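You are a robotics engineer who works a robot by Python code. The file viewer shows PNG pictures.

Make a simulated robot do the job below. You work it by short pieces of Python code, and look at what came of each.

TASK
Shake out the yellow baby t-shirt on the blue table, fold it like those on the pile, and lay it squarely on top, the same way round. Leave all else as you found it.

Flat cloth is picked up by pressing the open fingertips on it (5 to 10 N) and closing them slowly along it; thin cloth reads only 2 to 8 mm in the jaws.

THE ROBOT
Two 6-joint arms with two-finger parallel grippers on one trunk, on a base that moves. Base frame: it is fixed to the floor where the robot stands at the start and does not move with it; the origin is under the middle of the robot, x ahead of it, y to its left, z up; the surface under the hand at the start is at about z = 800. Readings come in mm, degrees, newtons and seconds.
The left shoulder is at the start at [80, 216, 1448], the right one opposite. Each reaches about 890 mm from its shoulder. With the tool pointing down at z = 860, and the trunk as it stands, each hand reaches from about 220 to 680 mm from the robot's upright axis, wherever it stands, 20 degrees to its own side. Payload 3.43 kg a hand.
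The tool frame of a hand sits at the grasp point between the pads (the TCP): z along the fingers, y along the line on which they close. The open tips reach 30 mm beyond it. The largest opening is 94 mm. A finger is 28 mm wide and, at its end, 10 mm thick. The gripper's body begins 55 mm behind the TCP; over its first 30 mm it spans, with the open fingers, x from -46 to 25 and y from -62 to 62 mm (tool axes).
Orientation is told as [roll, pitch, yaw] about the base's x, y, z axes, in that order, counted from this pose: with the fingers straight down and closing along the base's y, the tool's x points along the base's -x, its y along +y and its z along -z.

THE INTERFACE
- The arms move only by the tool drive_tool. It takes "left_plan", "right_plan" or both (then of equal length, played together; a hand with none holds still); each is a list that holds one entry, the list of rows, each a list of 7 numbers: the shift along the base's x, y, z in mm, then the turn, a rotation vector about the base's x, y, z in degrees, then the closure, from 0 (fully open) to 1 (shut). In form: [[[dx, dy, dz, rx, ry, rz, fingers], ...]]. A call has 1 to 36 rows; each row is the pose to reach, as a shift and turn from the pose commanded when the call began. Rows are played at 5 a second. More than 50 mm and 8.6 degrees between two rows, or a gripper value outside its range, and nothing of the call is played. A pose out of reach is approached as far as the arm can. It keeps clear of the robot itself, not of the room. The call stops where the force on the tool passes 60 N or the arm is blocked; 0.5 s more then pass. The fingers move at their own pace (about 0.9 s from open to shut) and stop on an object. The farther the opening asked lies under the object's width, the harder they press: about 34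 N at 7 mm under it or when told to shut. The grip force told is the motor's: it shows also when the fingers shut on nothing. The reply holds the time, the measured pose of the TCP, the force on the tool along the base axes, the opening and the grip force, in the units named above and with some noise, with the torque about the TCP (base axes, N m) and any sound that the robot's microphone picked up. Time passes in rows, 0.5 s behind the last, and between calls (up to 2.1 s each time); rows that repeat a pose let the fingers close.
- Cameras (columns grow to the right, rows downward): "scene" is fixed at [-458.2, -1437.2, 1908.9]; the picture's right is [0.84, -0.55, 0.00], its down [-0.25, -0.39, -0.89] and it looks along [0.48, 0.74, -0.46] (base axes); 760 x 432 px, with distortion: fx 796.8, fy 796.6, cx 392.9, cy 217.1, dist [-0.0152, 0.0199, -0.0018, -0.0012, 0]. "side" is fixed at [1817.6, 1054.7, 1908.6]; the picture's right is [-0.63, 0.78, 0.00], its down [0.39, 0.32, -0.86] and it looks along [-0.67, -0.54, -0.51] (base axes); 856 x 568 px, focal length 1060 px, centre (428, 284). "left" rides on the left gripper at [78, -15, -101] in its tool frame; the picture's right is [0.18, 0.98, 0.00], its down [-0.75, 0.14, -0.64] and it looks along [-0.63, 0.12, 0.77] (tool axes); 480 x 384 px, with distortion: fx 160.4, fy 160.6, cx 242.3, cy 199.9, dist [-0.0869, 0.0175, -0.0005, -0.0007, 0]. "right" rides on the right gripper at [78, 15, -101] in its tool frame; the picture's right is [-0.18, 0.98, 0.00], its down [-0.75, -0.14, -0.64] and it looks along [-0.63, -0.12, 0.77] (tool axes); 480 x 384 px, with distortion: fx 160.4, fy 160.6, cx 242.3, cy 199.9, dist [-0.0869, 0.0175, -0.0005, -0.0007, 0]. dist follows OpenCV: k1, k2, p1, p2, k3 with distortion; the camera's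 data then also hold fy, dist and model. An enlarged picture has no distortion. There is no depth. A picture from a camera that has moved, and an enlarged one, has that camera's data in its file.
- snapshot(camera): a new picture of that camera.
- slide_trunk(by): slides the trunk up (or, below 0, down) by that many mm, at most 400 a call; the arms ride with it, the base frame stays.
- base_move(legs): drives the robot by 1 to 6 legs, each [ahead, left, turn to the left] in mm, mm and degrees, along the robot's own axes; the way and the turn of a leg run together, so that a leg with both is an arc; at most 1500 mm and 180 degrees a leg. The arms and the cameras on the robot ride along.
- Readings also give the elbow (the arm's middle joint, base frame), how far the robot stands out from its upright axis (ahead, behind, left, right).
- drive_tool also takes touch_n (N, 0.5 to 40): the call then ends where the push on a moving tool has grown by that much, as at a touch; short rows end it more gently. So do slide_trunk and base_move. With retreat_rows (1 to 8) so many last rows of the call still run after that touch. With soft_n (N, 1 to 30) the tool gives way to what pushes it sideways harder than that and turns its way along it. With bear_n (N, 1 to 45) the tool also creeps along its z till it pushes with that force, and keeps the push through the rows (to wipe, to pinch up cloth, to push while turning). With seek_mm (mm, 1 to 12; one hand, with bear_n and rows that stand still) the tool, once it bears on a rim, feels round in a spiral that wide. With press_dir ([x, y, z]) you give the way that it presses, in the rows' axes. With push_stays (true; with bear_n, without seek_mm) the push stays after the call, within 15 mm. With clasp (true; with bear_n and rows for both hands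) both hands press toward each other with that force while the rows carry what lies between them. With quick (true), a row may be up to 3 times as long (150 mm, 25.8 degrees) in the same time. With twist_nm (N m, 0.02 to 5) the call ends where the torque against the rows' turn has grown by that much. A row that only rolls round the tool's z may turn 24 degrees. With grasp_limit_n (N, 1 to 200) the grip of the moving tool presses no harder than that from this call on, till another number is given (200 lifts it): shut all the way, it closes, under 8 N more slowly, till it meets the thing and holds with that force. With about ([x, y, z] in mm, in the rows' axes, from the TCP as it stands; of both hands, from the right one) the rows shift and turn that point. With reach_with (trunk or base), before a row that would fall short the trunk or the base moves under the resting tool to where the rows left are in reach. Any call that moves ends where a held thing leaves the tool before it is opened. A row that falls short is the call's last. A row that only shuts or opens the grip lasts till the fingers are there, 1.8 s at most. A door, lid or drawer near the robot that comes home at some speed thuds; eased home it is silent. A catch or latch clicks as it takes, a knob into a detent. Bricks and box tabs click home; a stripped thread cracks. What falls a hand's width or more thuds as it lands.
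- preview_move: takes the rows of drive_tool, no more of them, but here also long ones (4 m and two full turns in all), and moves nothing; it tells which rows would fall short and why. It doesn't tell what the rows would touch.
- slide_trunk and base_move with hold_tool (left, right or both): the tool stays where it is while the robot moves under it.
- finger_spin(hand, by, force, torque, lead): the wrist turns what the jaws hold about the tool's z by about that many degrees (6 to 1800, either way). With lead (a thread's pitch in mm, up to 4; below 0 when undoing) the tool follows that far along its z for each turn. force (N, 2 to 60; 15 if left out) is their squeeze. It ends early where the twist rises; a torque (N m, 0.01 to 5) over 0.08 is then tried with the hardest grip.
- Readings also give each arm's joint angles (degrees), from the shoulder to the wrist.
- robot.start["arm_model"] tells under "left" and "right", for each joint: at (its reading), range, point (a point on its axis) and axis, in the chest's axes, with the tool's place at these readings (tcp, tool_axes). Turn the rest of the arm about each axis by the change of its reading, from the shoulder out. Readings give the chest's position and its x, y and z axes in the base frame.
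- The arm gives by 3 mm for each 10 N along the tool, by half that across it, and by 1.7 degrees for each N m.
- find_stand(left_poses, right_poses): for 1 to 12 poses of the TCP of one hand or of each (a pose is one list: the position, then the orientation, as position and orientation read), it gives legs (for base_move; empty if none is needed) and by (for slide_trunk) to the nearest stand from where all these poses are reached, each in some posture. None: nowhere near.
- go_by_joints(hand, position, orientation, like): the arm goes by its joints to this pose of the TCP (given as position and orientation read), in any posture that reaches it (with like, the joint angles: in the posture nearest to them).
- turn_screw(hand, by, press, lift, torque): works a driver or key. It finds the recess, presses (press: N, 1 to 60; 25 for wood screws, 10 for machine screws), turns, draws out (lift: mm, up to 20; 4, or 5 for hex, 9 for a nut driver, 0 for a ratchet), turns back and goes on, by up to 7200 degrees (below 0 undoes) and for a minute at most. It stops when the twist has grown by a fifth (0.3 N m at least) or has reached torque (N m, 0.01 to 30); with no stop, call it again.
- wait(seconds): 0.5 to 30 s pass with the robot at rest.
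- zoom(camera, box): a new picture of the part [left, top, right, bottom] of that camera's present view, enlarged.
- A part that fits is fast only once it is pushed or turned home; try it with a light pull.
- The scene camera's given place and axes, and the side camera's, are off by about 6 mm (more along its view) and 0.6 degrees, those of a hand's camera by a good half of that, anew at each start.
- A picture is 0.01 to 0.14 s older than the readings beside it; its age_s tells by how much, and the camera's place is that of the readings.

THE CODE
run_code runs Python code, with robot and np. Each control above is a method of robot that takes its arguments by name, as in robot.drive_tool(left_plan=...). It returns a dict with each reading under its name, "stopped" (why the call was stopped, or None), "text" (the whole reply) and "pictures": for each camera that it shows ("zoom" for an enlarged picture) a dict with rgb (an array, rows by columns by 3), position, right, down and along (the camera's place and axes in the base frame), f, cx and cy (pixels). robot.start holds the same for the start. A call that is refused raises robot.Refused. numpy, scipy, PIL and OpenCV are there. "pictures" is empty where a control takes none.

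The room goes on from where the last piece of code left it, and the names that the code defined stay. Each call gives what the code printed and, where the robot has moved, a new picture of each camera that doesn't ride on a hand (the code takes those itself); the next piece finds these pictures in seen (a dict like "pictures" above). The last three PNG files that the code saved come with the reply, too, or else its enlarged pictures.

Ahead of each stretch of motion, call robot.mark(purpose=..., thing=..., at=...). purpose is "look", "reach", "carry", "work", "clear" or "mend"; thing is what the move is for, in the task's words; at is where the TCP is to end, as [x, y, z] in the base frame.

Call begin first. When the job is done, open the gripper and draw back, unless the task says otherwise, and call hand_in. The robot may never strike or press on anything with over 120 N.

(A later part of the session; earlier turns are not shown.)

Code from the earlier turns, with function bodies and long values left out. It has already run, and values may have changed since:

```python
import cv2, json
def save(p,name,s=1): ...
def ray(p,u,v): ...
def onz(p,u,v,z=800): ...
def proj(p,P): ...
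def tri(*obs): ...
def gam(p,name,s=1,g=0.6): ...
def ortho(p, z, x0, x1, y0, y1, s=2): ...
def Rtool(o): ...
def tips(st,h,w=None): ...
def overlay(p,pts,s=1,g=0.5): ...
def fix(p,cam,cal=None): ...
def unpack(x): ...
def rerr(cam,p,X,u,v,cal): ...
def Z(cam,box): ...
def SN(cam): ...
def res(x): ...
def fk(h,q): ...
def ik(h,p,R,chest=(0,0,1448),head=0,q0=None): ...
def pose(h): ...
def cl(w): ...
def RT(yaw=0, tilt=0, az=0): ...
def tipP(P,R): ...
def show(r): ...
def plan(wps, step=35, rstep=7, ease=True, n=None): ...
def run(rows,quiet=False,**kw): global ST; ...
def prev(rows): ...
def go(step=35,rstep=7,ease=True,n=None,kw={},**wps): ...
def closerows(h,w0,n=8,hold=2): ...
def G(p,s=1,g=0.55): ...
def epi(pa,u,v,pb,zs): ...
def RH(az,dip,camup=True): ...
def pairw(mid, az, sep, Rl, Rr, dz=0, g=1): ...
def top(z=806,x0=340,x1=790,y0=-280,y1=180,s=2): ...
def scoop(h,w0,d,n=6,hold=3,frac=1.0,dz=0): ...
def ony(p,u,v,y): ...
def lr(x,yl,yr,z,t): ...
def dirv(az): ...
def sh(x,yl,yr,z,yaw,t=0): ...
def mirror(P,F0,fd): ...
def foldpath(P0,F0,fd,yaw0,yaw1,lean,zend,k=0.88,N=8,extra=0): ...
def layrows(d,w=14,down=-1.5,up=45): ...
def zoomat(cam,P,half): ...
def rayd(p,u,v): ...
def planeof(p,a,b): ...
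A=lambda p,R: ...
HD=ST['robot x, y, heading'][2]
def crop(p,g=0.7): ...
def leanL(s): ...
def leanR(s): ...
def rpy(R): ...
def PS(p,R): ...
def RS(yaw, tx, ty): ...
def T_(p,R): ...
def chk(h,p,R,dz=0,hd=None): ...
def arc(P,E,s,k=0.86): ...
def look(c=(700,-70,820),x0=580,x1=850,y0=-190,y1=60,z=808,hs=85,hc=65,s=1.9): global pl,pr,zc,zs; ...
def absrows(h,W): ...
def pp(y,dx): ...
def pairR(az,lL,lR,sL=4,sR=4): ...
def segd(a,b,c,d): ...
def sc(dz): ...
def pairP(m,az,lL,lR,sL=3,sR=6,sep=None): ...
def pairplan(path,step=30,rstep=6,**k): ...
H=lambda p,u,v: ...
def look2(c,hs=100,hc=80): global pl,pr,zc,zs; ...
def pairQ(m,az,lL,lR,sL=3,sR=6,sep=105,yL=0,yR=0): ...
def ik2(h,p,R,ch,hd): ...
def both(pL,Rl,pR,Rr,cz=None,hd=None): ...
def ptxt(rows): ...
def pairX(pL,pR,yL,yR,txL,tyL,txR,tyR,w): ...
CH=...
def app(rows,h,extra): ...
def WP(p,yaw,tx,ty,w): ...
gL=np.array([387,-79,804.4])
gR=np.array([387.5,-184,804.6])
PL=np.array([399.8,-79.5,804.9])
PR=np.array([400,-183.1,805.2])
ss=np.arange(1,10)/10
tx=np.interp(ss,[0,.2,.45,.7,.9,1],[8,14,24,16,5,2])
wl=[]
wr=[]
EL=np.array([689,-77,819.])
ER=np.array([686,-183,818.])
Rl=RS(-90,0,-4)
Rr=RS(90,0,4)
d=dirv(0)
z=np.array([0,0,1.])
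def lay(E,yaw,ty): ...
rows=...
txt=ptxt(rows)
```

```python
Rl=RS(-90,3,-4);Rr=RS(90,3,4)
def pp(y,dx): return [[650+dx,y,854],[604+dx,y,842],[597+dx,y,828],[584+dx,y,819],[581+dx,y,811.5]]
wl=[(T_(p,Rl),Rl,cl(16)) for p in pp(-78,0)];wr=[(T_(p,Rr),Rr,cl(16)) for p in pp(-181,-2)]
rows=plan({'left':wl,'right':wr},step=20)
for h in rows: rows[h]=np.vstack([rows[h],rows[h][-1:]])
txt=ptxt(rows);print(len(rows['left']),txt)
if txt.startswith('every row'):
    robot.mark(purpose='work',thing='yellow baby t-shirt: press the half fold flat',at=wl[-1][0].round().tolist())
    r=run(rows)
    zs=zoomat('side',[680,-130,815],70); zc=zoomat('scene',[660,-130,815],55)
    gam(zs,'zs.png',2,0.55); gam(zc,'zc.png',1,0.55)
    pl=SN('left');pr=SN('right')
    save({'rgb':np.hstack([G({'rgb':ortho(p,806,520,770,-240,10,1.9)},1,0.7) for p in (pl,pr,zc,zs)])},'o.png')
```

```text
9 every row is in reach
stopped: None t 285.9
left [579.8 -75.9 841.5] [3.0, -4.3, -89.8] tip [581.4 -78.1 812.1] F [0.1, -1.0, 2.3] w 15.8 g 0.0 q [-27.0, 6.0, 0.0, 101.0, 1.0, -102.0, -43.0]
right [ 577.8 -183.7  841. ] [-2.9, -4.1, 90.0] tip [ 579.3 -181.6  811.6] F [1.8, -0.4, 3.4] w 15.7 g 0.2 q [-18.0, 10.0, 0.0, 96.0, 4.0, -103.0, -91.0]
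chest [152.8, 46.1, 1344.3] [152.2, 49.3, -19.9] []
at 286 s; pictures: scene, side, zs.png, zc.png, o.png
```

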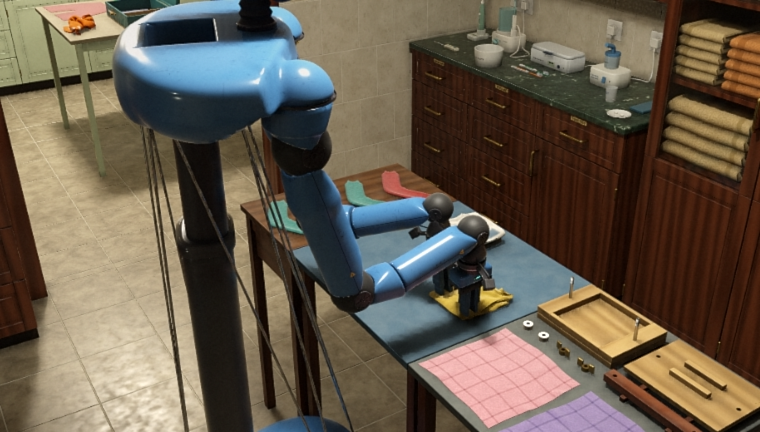

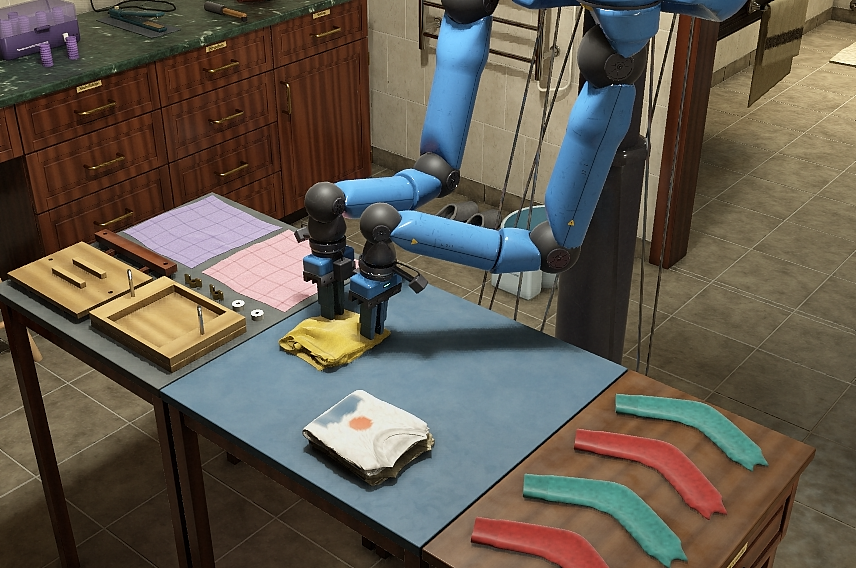

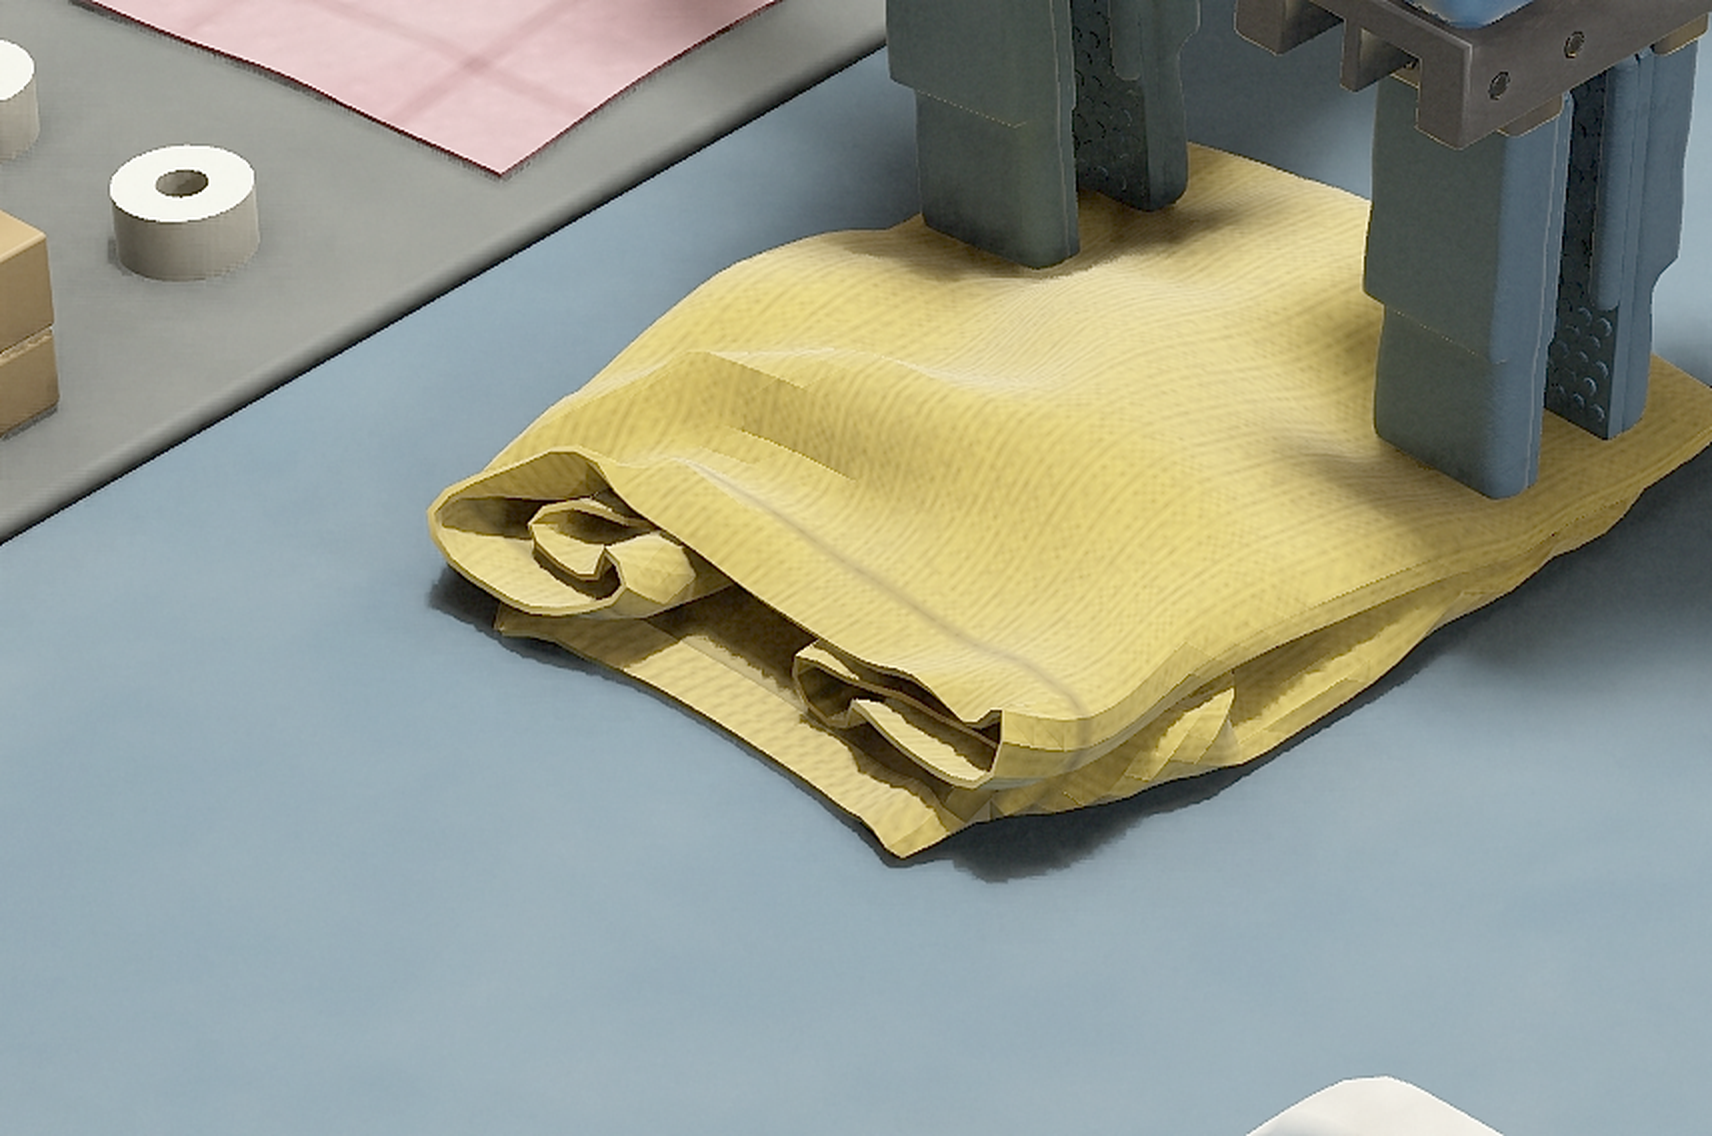

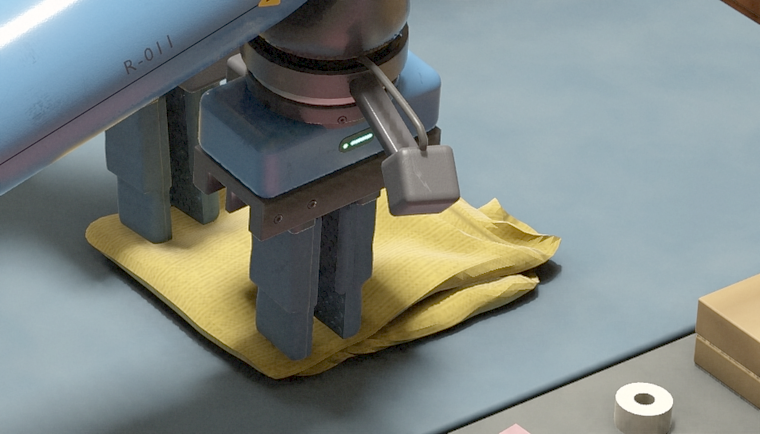

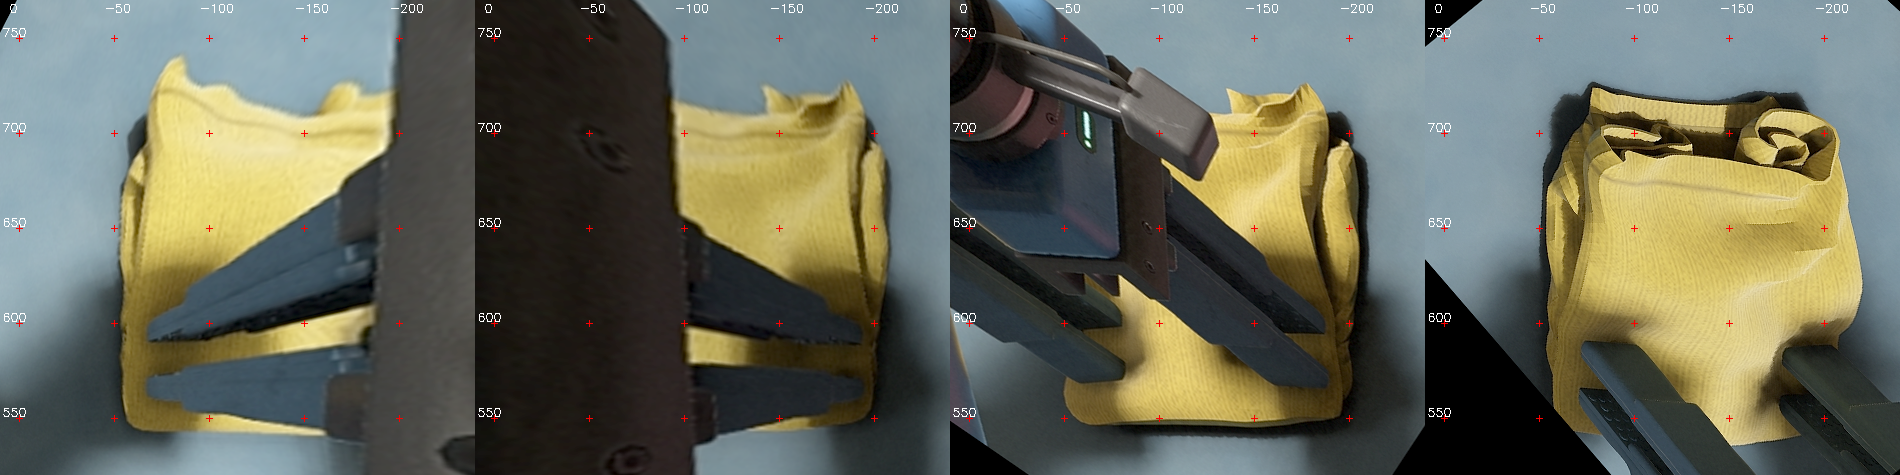

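```python
import inspect
print(pose('left'),pose('right'),CH,HD)
```

```text
(array([579.8, -75.9, 841.5]), array([[-0.00348083,  0.99860975,  0.052597  ],
       [ 0.99717906,  0.00740993, -0.07469283],
       [-0.07497873,  0.05218864, -0.99581853]])) (array([ 577.8, -183.7,  841. ]), array([[-2.77555756e-16, -9.98719357e-01,  5.05929401e-02],
       [-9.97440783e-01,  3.61726592e-03,  7.14058816e-02],
       [-7.14974443e-02, -5.04634618e-02, -9.96163418e-01]])) (152.4, 46.1, 1344.2) -19.9
at 286 s; pictures: none, as the robot has not moved
```

```python
look2((650,-125,812),120,100)
sc=SN('scene');sd=SN('side')
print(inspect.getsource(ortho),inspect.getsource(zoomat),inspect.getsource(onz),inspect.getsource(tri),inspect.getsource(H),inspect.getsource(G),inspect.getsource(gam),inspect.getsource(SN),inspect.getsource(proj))
```

```text
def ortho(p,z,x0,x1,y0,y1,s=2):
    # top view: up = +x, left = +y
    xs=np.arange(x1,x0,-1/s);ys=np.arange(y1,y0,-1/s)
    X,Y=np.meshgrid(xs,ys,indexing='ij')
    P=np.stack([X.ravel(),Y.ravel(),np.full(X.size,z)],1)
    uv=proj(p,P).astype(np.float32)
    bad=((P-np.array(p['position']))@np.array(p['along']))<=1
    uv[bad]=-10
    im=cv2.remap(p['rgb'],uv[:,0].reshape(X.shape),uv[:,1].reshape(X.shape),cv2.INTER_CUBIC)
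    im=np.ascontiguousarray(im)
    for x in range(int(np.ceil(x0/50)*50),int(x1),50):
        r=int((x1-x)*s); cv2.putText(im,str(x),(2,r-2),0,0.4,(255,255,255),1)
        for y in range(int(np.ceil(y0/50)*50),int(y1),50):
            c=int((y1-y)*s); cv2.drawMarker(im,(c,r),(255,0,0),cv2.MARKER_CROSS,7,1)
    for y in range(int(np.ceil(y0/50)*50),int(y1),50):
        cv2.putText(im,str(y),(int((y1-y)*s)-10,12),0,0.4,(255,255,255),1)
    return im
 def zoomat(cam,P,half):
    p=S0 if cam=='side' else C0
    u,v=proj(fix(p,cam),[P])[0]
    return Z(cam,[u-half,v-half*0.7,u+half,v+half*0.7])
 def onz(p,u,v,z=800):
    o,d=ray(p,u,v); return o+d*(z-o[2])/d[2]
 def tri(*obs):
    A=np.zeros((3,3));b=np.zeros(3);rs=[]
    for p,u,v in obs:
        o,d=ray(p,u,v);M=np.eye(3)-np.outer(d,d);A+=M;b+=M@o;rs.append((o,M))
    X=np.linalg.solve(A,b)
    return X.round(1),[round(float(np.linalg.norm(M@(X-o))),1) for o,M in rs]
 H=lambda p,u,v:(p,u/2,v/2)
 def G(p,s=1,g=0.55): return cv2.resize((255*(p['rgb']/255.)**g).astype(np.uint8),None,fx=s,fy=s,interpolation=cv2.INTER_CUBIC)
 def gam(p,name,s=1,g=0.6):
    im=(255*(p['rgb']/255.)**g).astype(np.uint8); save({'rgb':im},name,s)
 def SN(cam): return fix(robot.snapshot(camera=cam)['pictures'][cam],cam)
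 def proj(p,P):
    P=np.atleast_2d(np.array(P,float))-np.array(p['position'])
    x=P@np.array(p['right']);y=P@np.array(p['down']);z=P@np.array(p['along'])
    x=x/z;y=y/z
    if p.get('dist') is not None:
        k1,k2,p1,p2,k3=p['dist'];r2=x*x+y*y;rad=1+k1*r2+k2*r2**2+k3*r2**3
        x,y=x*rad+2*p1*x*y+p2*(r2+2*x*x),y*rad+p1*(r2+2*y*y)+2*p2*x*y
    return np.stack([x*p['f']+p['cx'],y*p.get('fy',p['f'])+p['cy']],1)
at 286 s; pictures: zs.png, zc.png, lr.png
```

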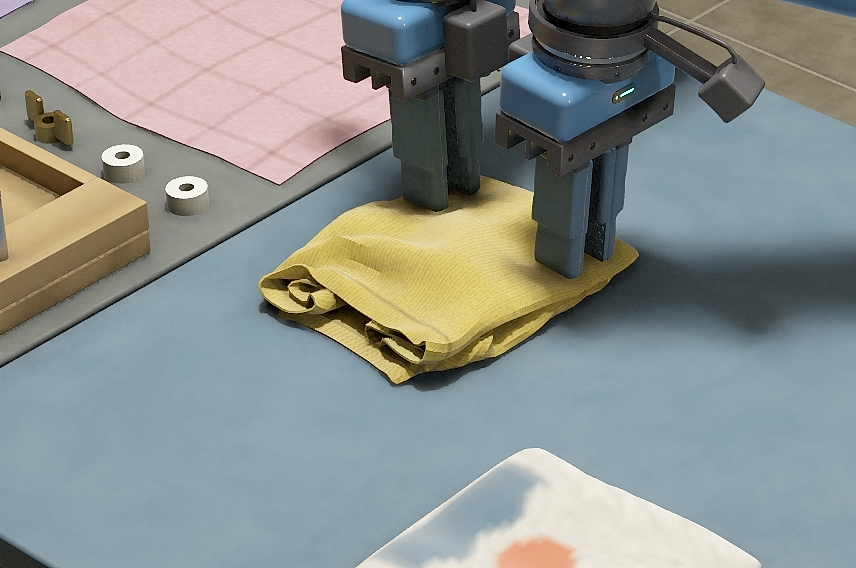

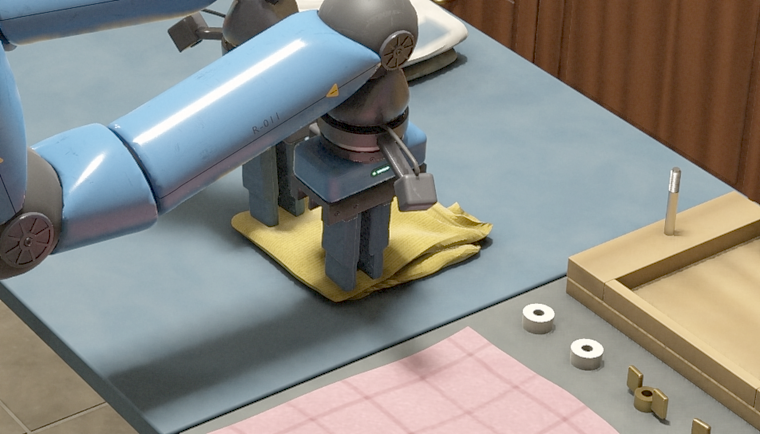

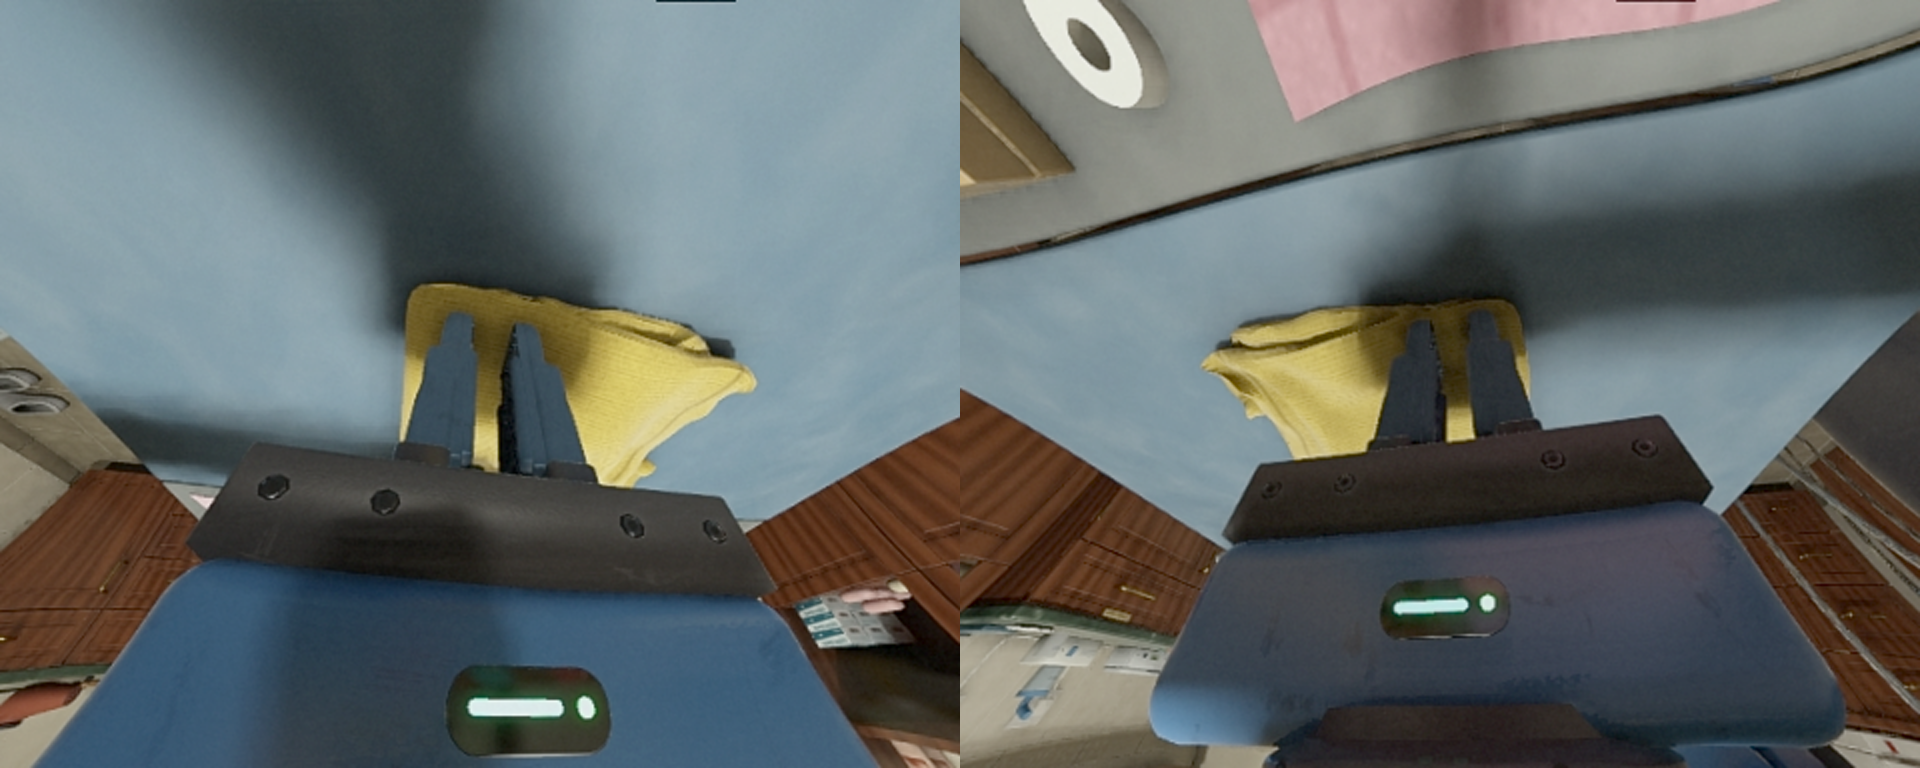

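```python
za=zoomat('side',(700,-125,812),72);gam(za,'za.png',1.5,.65)
zb=zoomat('side',(821,125,825),100);gam(zb,'zb.png',1.3,.9)
save({'rgb':np.hstack([G(sd,1,.8),cv2.resize(G(sc,1,.7),(999,568))])},'both.png')
```

```text
at 286 s; pictures: za.png, zb.png, both.png
```

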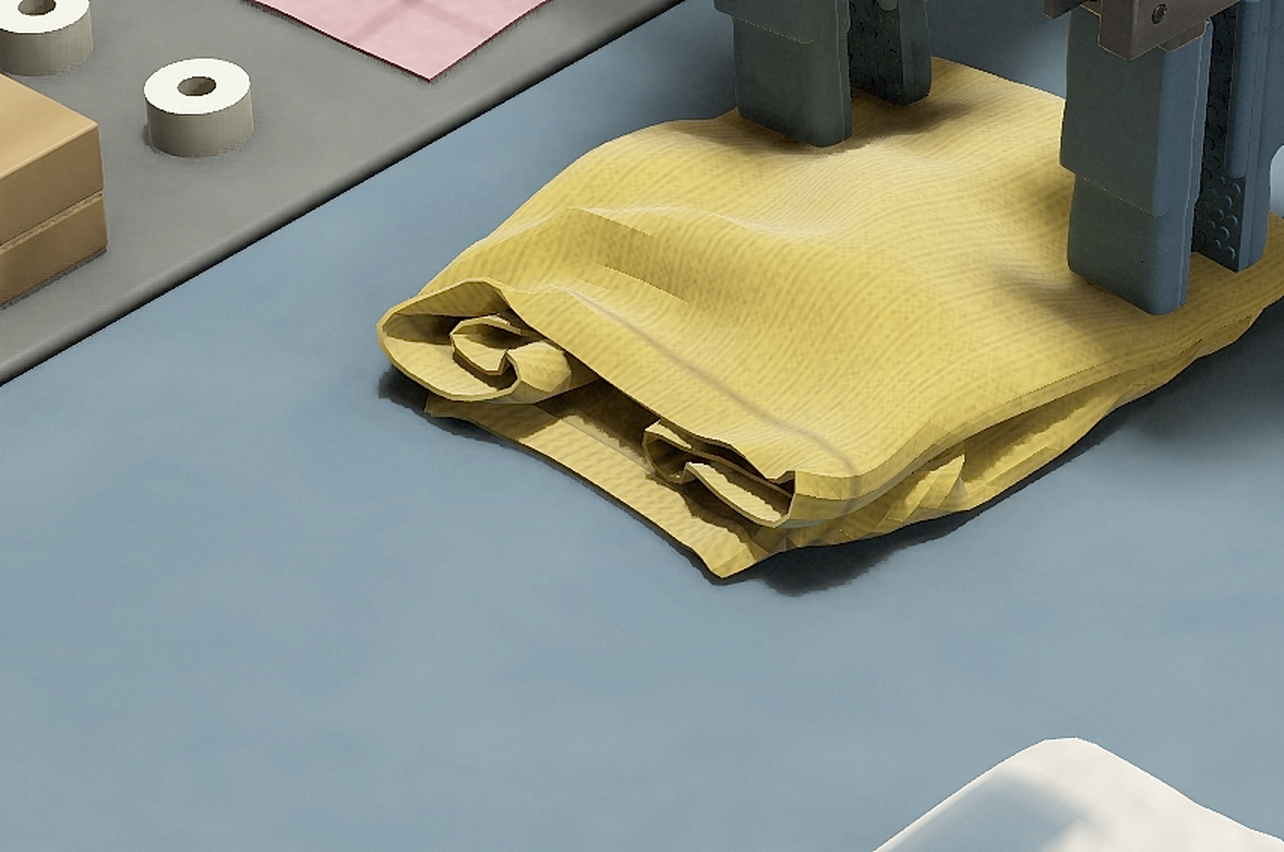

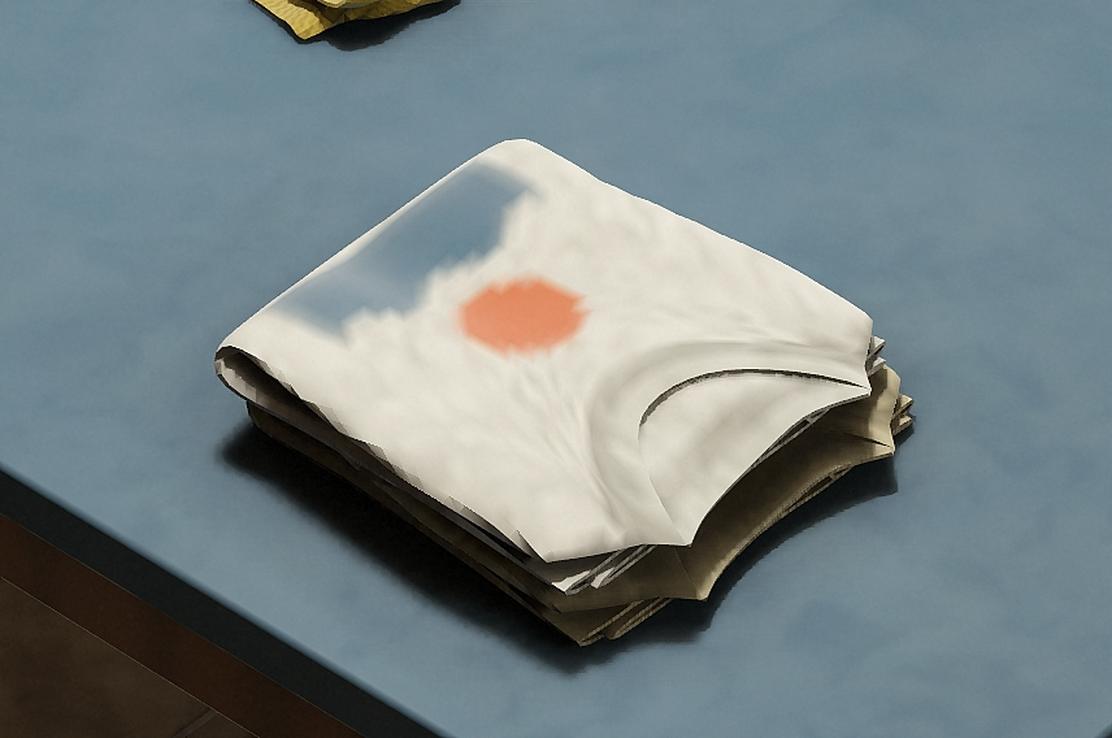

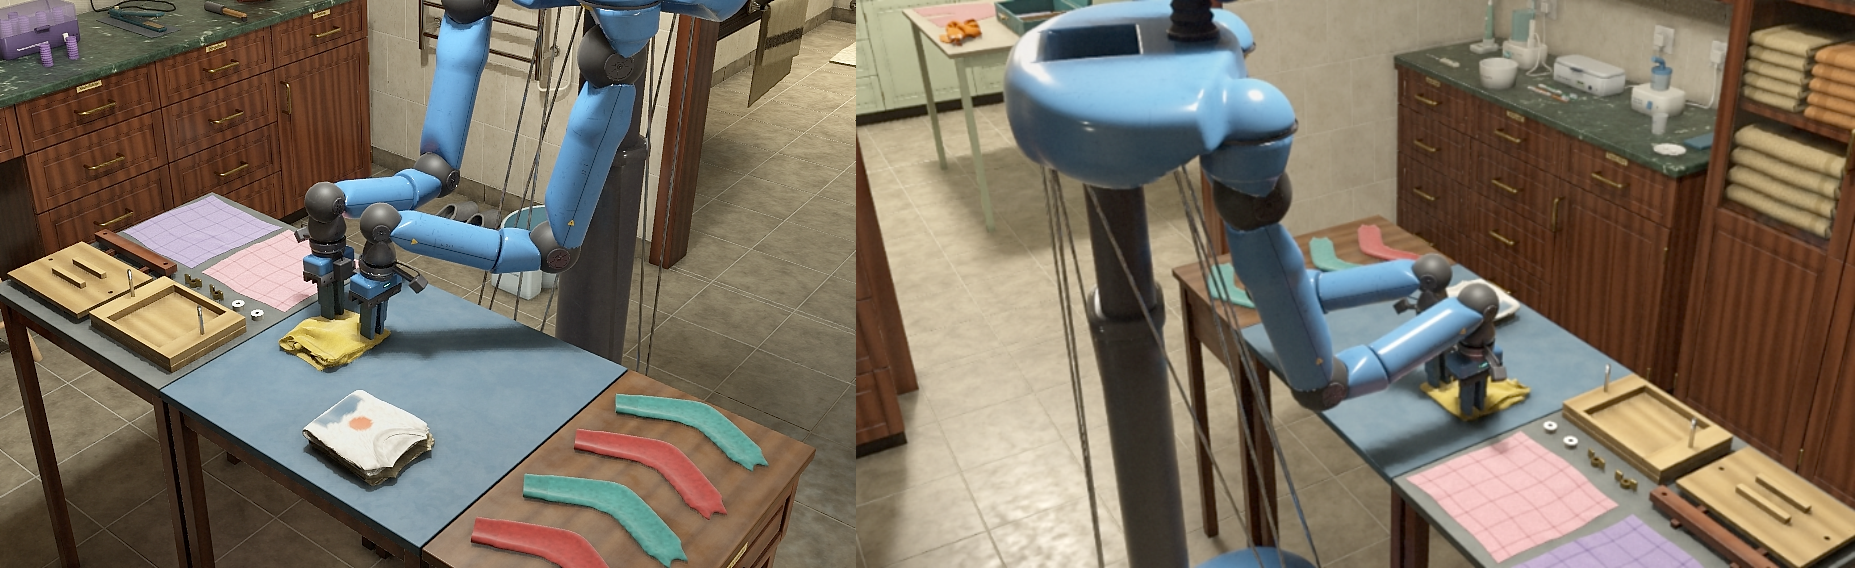

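```python
f=lambda u,v,z:onz(za,u/1.5,v/1.5,z).round(1)
print('collar L',f(722,577,802),'collar R',f(427,413,802),'back neck mid',f(570,468,802))
print('shoulder L',f(870,540,808),f(965,510,803))
for z in (812,818,824): print(z,'hem Lc',f(782,527,z),'hem Rc',f(378,328,z),'hem mid',f(630,393,z))
for hd,cz in ((-19.9,1344),(-19.9,1280),(-12,1280),(-8,1280),(-8,1240)):
    print('hd',hd,'cz',cz)
    for l in (-12,-28):
        both(*pairQ([700,-126,806],90,l,l,sL=3,sR=5,sep=112,yL=15,yR=-15),cz=cz,hd=hd)
```

```text
collar L [719.8 -82.3 802. ] collar R [ 715.7 -176.1  802. ] back neck mid [ 711.1 -136.6  802. ]
shoulder L [695.9 -61.1 808. ] [669.6 -58.1 803. ]
812 hem Lc [708.3 -75.  812. ] hem Rc [ 709.  -197.4  812. ] hem mid [ 692.2 -136.2  812. ]
818 hem Lc [714.4 -68.8 818. ] hem Rc [ 715.1 -190.6  818. ] hem mid [ 698.4 -129.7  818. ]
824 hem Lc [720.5 -62.6 824. ] hem Rc [ 721.2 -183.7  824. ] hem mid [ 704.5 -123.1  824. ]
hd -19.9 cz 1344
[700. -70. 806.] [ 700. -182.  806.] L [  66.    9. -103.  -41.] 0.0 R [ 35.   5. -93. -76.] 0.0 clear 144
[700. -70. 806.] [ 700. -182.  806.] L [  37.   16. -103.  -45.] 0.0 R [ 12.   4. -89. -76.] 33.0 clear 144
hd -19.9 cz 1280
[700. -70. 806.] [ 700. -182.  806.] L [  76.   10. -114.  -39.] 0.0 R [  52.    5. -107.  -75.] 0.0 clear 144
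[700. -70. 806.] [ 700. -182.  806.] L [  52.   18. -115.  -41.] 6.2 R [ 12.   4. -99. -76.] 15.9 clear 144
hd -12 cz 1280
[700. -70. 806.] [ 700. -182.  806.] L [  66.    9. -110.  -40.] 0.0 R [  65.    5. -113.  -75.] 0.0 clear 144
[700. -70. 806.] [ 700. -182.  806.] L [  37.   17. -109.  -43.] 0.0 R [  25.    4. -108.  -75.] 0.0 clear 144
hd -8 cz 1280
[700. -70. 806.] [ 700. -182.  806.] L [  60.    9. -108.  -40.] 0.0 R [  70.    5. -115.  -75.] 1.4 clear 144
[700. -70. 806.] [ 700. -182.  806.] L [  19.   16. -100.  -46.] 0.0 R [  39.    4. -115.  -75.] 0.9 clear 144
hd -8 cz 1240
[700. -70. 806.] [ 700. -182.  806.] L [  66.   10. -114.  -39.] 0.0 R [  76.    6. -115.  -75.] 26.5 clear 144
[700. -70. 806.] [ 700. -182.  806.] L [  37.   17. -112.  -42.] 0.0 R [  26.    4. -115.  -75.] 19.4 clear 144
at 286 s; pictures: none, as the robot has not moved
```

```python
for hd,cz in ((-11,1290),(-9,1300)):
    print('hd',hd,'cz',cz)
    for l in (-12,-20,-28):
        both(*pairQ([700,-128,806],89,l,l,sL=3,sR=5,sep=112,yL=15,yR=-15),cz=cz,hd=hd)
    both(*pairQ([670,-128,880],89,0,0,sL=3,sR=5,sep=112,yL=15,yR=-15),cz=cz,hd=hd)
    both(*pairQ([650,-128,980],89,15,15,sL=3,sR=5,sep=112,yL=15,yR=-15),cz=cz,hd=hd)
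    both(*pairQ([730,-60,1015],50,18,8,sL=0,sR=12,sep=112,yL=15,yR=-15),cz=cz,hd=hd)
    for m,a,b in (([822,35,1010],15,-15),([822,45,988],18,-14),([822,130,935],24,-8),([822,192,852],30,-2)):
        both(*pairQ(m,0,a,b,sL=-2,sR=14,sep=112,yL=15,yR=-15),cz=cz,hd=hd)
```

```text
hd -11 cz 1290
[701. -72. 806.] [ 699. -184.  806.] L [  62.    9. -107.  -41.] 0.0 R [  65.    5. -112.  -75.] 0.0 clear 144
[701. -72. 806.] [ 699. -184.  806.] L [  49.   13. -108.  -42.] 0.0 R [  51.    5. -113.  -74.] 0.0 clear 144
[701. -72. 806.] [ 699. -184.  806.] L [  27.   16. -103.  -45.] 0.0 R [  26.    5. -108.  -75.] 0.0 clear 144
[671. -72. 880.] [ 669. -184.  880.] L [  92.    3. -115.  -38.] 9.4 R [  98.    6. -115.  -74.] 22.0 clear 144
[651. -72. 980.] [ 649. -184.  980.] L [ 115.  -10. -115.  -39.] 32.5 R [ 124.    7. -115.  -73.] 36.5 clear 144
[ 766.  -17. 1015.] [ 694. -103. 1015.] L [ 103.    5. -115.  -86.] 18.9 R [ 115.    3. -115.  -26.] 42.4 clear 162
[ 878.   35. 1010.] [ 766.   35. 1010.] L [  63.   15. -112. -144.] 0.0 R [  87.   11. -112.   39.] 0.0 clear 134
[878.  45. 988.] [766.  45. 988.] L [  64.   18. -110. -146.] 0.0 R [  85.    9. -109.   39.] 0.0 clear 139
[878. 130. 935.] [766. 130. 935.] L [  65.   25. -107. -155.] 0.0 R [ 69.   0. -98.  44.] 0.0 clear 123
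[878. 192. 852.] [766. 192. 852.] L [  51.   30.  -96. -168.] 0.0 R [ 36.  -7. -78.  51.] 0.0 clear 107
hd -9 cz 1300
[701. -72. 806.] [ 699. -184.  806.] L [  57.    9. -104.  -42.] 0.0 R [  66.    5. -112.  -75.] 0.0 clear 144
[701. -72. 806.] [ 699. -184.  806.] L [  42.   13. -104.  -43.] 0.0 R [  52.    5. -113.  -75.] 0.0 clear 144
[701. -72. 806.] [ 699. -184.  806.] L [ 12.  16. -95. -48.] 3.9 R [  30.    5. -109.  -75.] 0.0 clear 144
[671. -72. 880.] [ 669. -184.  880.] L [  88.    3. -115.  -38.] 1.3 R [  99.    6. -115.  -74.] 19.1 clear 144
[651. -72. 980.] [ 649. -184.  980.] L [ 112.  -10. -115.  -39.] 26.1 R [ 124.    7. -115.  -74.] 33.5 clear 144
[ 766.  -17. 1015.] [ 694. -103. 1015.] L [ 100.    5. -115.  -86.] 11.7 R [ 116.    3. -115.  -26.] 40.3 clear 162
[ 878.   35. 1010.] [ 766.   35. 1010.] L [  60.   15. -110. -145.] 0.0 R [  88.   11. -112.   39.] 0.0 clear 137
[878.  45. 988.] [766.  45. 988.] L [  61.   18. -107. -146.] 0.0 R [  86.    9. -109.   39.] 0.0 clear 141
[878. 130. 935.] [766. 130. 935.] L [  61.   25. -104. -156.] 0.0 R [ 70.   0. -98.  45.] 0.0 clear 125
[878. 192. 852.] [766. 192. 852.] L [  46.   30.  -93. -169.] 0.0 R [ 39.  -7. -79.  51.] 0.0 clear 108
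at 286 s; pictures: none, as the robot has not moved
```

```python
hd,cz=-11,1295
for m,az,a,b,sL,sR in (([705,-128,850],89,-8,-8,3,5),([712,-128,890],89,5,8,3,5),([720,-128,940],89,15,20,3,5),([730,-125,990],87,22,28,3,6),([760,-90,1015],65,22,22,2,12),([785,-45,1018],42,22,10,0,16),([808,0,1016],18,20,-5,-2,18),([822,35,1010],0,15,-15,-2,14)):
    both(*pairQ(m,az,a,b,sL=sL,sR=sR,sep=112,yL=15,yR=-15),cz=cz,hd=hd)
```

```text
[706. -72. 850.] [ 704. -184.  850.] L [  71.    7. -112.  -40.] 0.0 R [  74.    5. -115.  -74.] 5.6 clear 144
[713. -72. 890.] [ 711. -184.  890.] L [  87.   -0. -112.  -41.] 0.0 R [  94.    6. -113.  -74.] 0.0 clear 145
[721. -72. 940.] [ 719. -184.  940.] L [  97.   -7. -113.  -42.] 0.0 R [ 106.    6. -111.  -75.] 0.0 clear 146
[733. -69. 990.] [ 727. -181.  990.] L [ 103.  -11. -115.  -47.] 0.0 R [ 113.    6. -110.  -72.] 0.0 clear 150
[ 784.  -39. 1015.] [ 736. -141. 1015.] L [  99.    1. -114.  -71.] 0.0 R [ 110.    0. -115.  -48.] 2.6 clear 166
[ 827.   -8. 1018.] [ 743.  -82. 1018.] L [  90.   11. -112.  -97.] 0.0 R [ 103.    0. -115.  -18.] 14.0 clear 172
[ 861.   17. 1016.] [ 755.  -17. 1016.] L [  77.   17. -111. -123.] 0.0 R [  94.    7. -115.   15.] 4.4 clear 163
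[ 878.   35. 1010.] [ 766.   35. 1010.] L [  63.   15. -112. -144.] 0.0 R [  86.   11. -111.   39.] 0.0 clear 135
at 286 s; pictures: none, as the robot has not moved
```

```python
robot.mark(purpose='reach',thing='open end of the folded yellow t-shirt',at=[705,-128,876])
pL,Rl,pR,Rr=pairQ([704,-128,897],89,-2,-2,sL=3,sR=5,sep=112,yL=15,yR=-15)
both(pL,Rl,pR,Rr);both(pL,Rl,pR,Rr,hd=-11)
tl=pose('left');tr=pose('right')
rows=plan({'left':[(tl[0]+[3,0,28],None,cl(18)),(T_(pL,Rl),Rl,cl(42))],'right':[(tr[0]+[3,0,28],None,cl(18)),(T_(pR,Rr),Rr,cl(42))]},step=32)
t=ptxt(rows);print(t[:200])
if t.startswith('every row'):
    run(rows)
    ST=robot.base_move(legs=[[0,0,9]],hold_tool='both');show(ST)
    CH=tuple(ST['chest position']);HD=ST['robot x, y, heading'][2]
    ST=robot.slide_trunk(by=1295-CH[2]);show(ST)
    CH=tuple(ST['chest position']);HD=ST['robot x, y, heading'][2]
    look((690,-128,812),600,790,-240,-20,808,80,65,2.1)
```

```text
[705. -72. 897.] [ 703. -184.  897.] L [  87.    4. -114.  -40.] 0.0 R [  71.    5. -109.  -74.] 0.0 clear 144
[705. -72. 897.] [ 703. -184.  897.] L [  78.    4. -110.  -40.] 0.0 R [  82.    5. -114.  -74.] 0.0 clear 144
every row is in reach
stopped: None t 288.5
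left [706.1 -70.  925.6] [-2.7, -2.2, -76.0] tip [705.  -71.4 896.2] F [-1.6, -0.3, 0.5] w 42.8 g 0.0 q [-14.0, 26.0, 0.0, 88.0, 4.0, -114.0, -40.0]
right [ 704.7 -186.5  925.7] [3.4, -4.1, 73.7] tip [ 703.6 -184.   896.3] F [-0.9, 0.5, -0.1] w 42.7 g 0.1 q [-18.0, 36.0, 0.0, 71.0, 5.0, -109.0, -74.0]
chest [153.5, 45.9, 1344.2] [152.2, 49.3, -19.9] []
stopped: None t 290.5
left [706.  -70.6 925.9] [-2.8, -2.4, -76.0] tip [704.9 -72.1 896.5] F [0.8, 0.3, 0.8] w 42.8 g 0.0 q [-24.0, 32.0, 0.0, 78.0, 4.0, -110.0, -40.0]
right [ 704.3 -186.5  925.8] [3.3, -4.4, 74.2] tip [ 703.3 -183.9  896.4] F [1.8, 1.9, -0.3] w 42.7 g 0.1 q [-8.0, 30.0, 0.0, 82.0, 5.0, -114.0, -75.0]
chest [153.1, 45.9, 1344.2] [155.4, 46.8, -10.7] []
stopped: None t 291.7
left [706.3 -70.9 877.8] [-2.7, -2.5, -76.0] tip [705.3 -72.5 848.4] F [-0.4, -1.3, -0.3] w 42.8 g 0.1 q [-24.0, 32.0, 0.0, 78.0, 4.0, -110.0, -40.0]
right [ 704.3 -186.2  877.2] [3.2, -4.4, 74.3] tip [ 703.3 -183.6  847.8] F [1.3, 0.7, 0.8] w 42.7 g 0.1 q [-8.0, 30.0, 0.0, 82.0, 6.0, -114.0, -75.0]
chest [152.9, 46.0, 1294.8] [155.5, 46.8, -10.7] []
at 292 s; pictures: scene, side, lr.png, z.png, o.png
```

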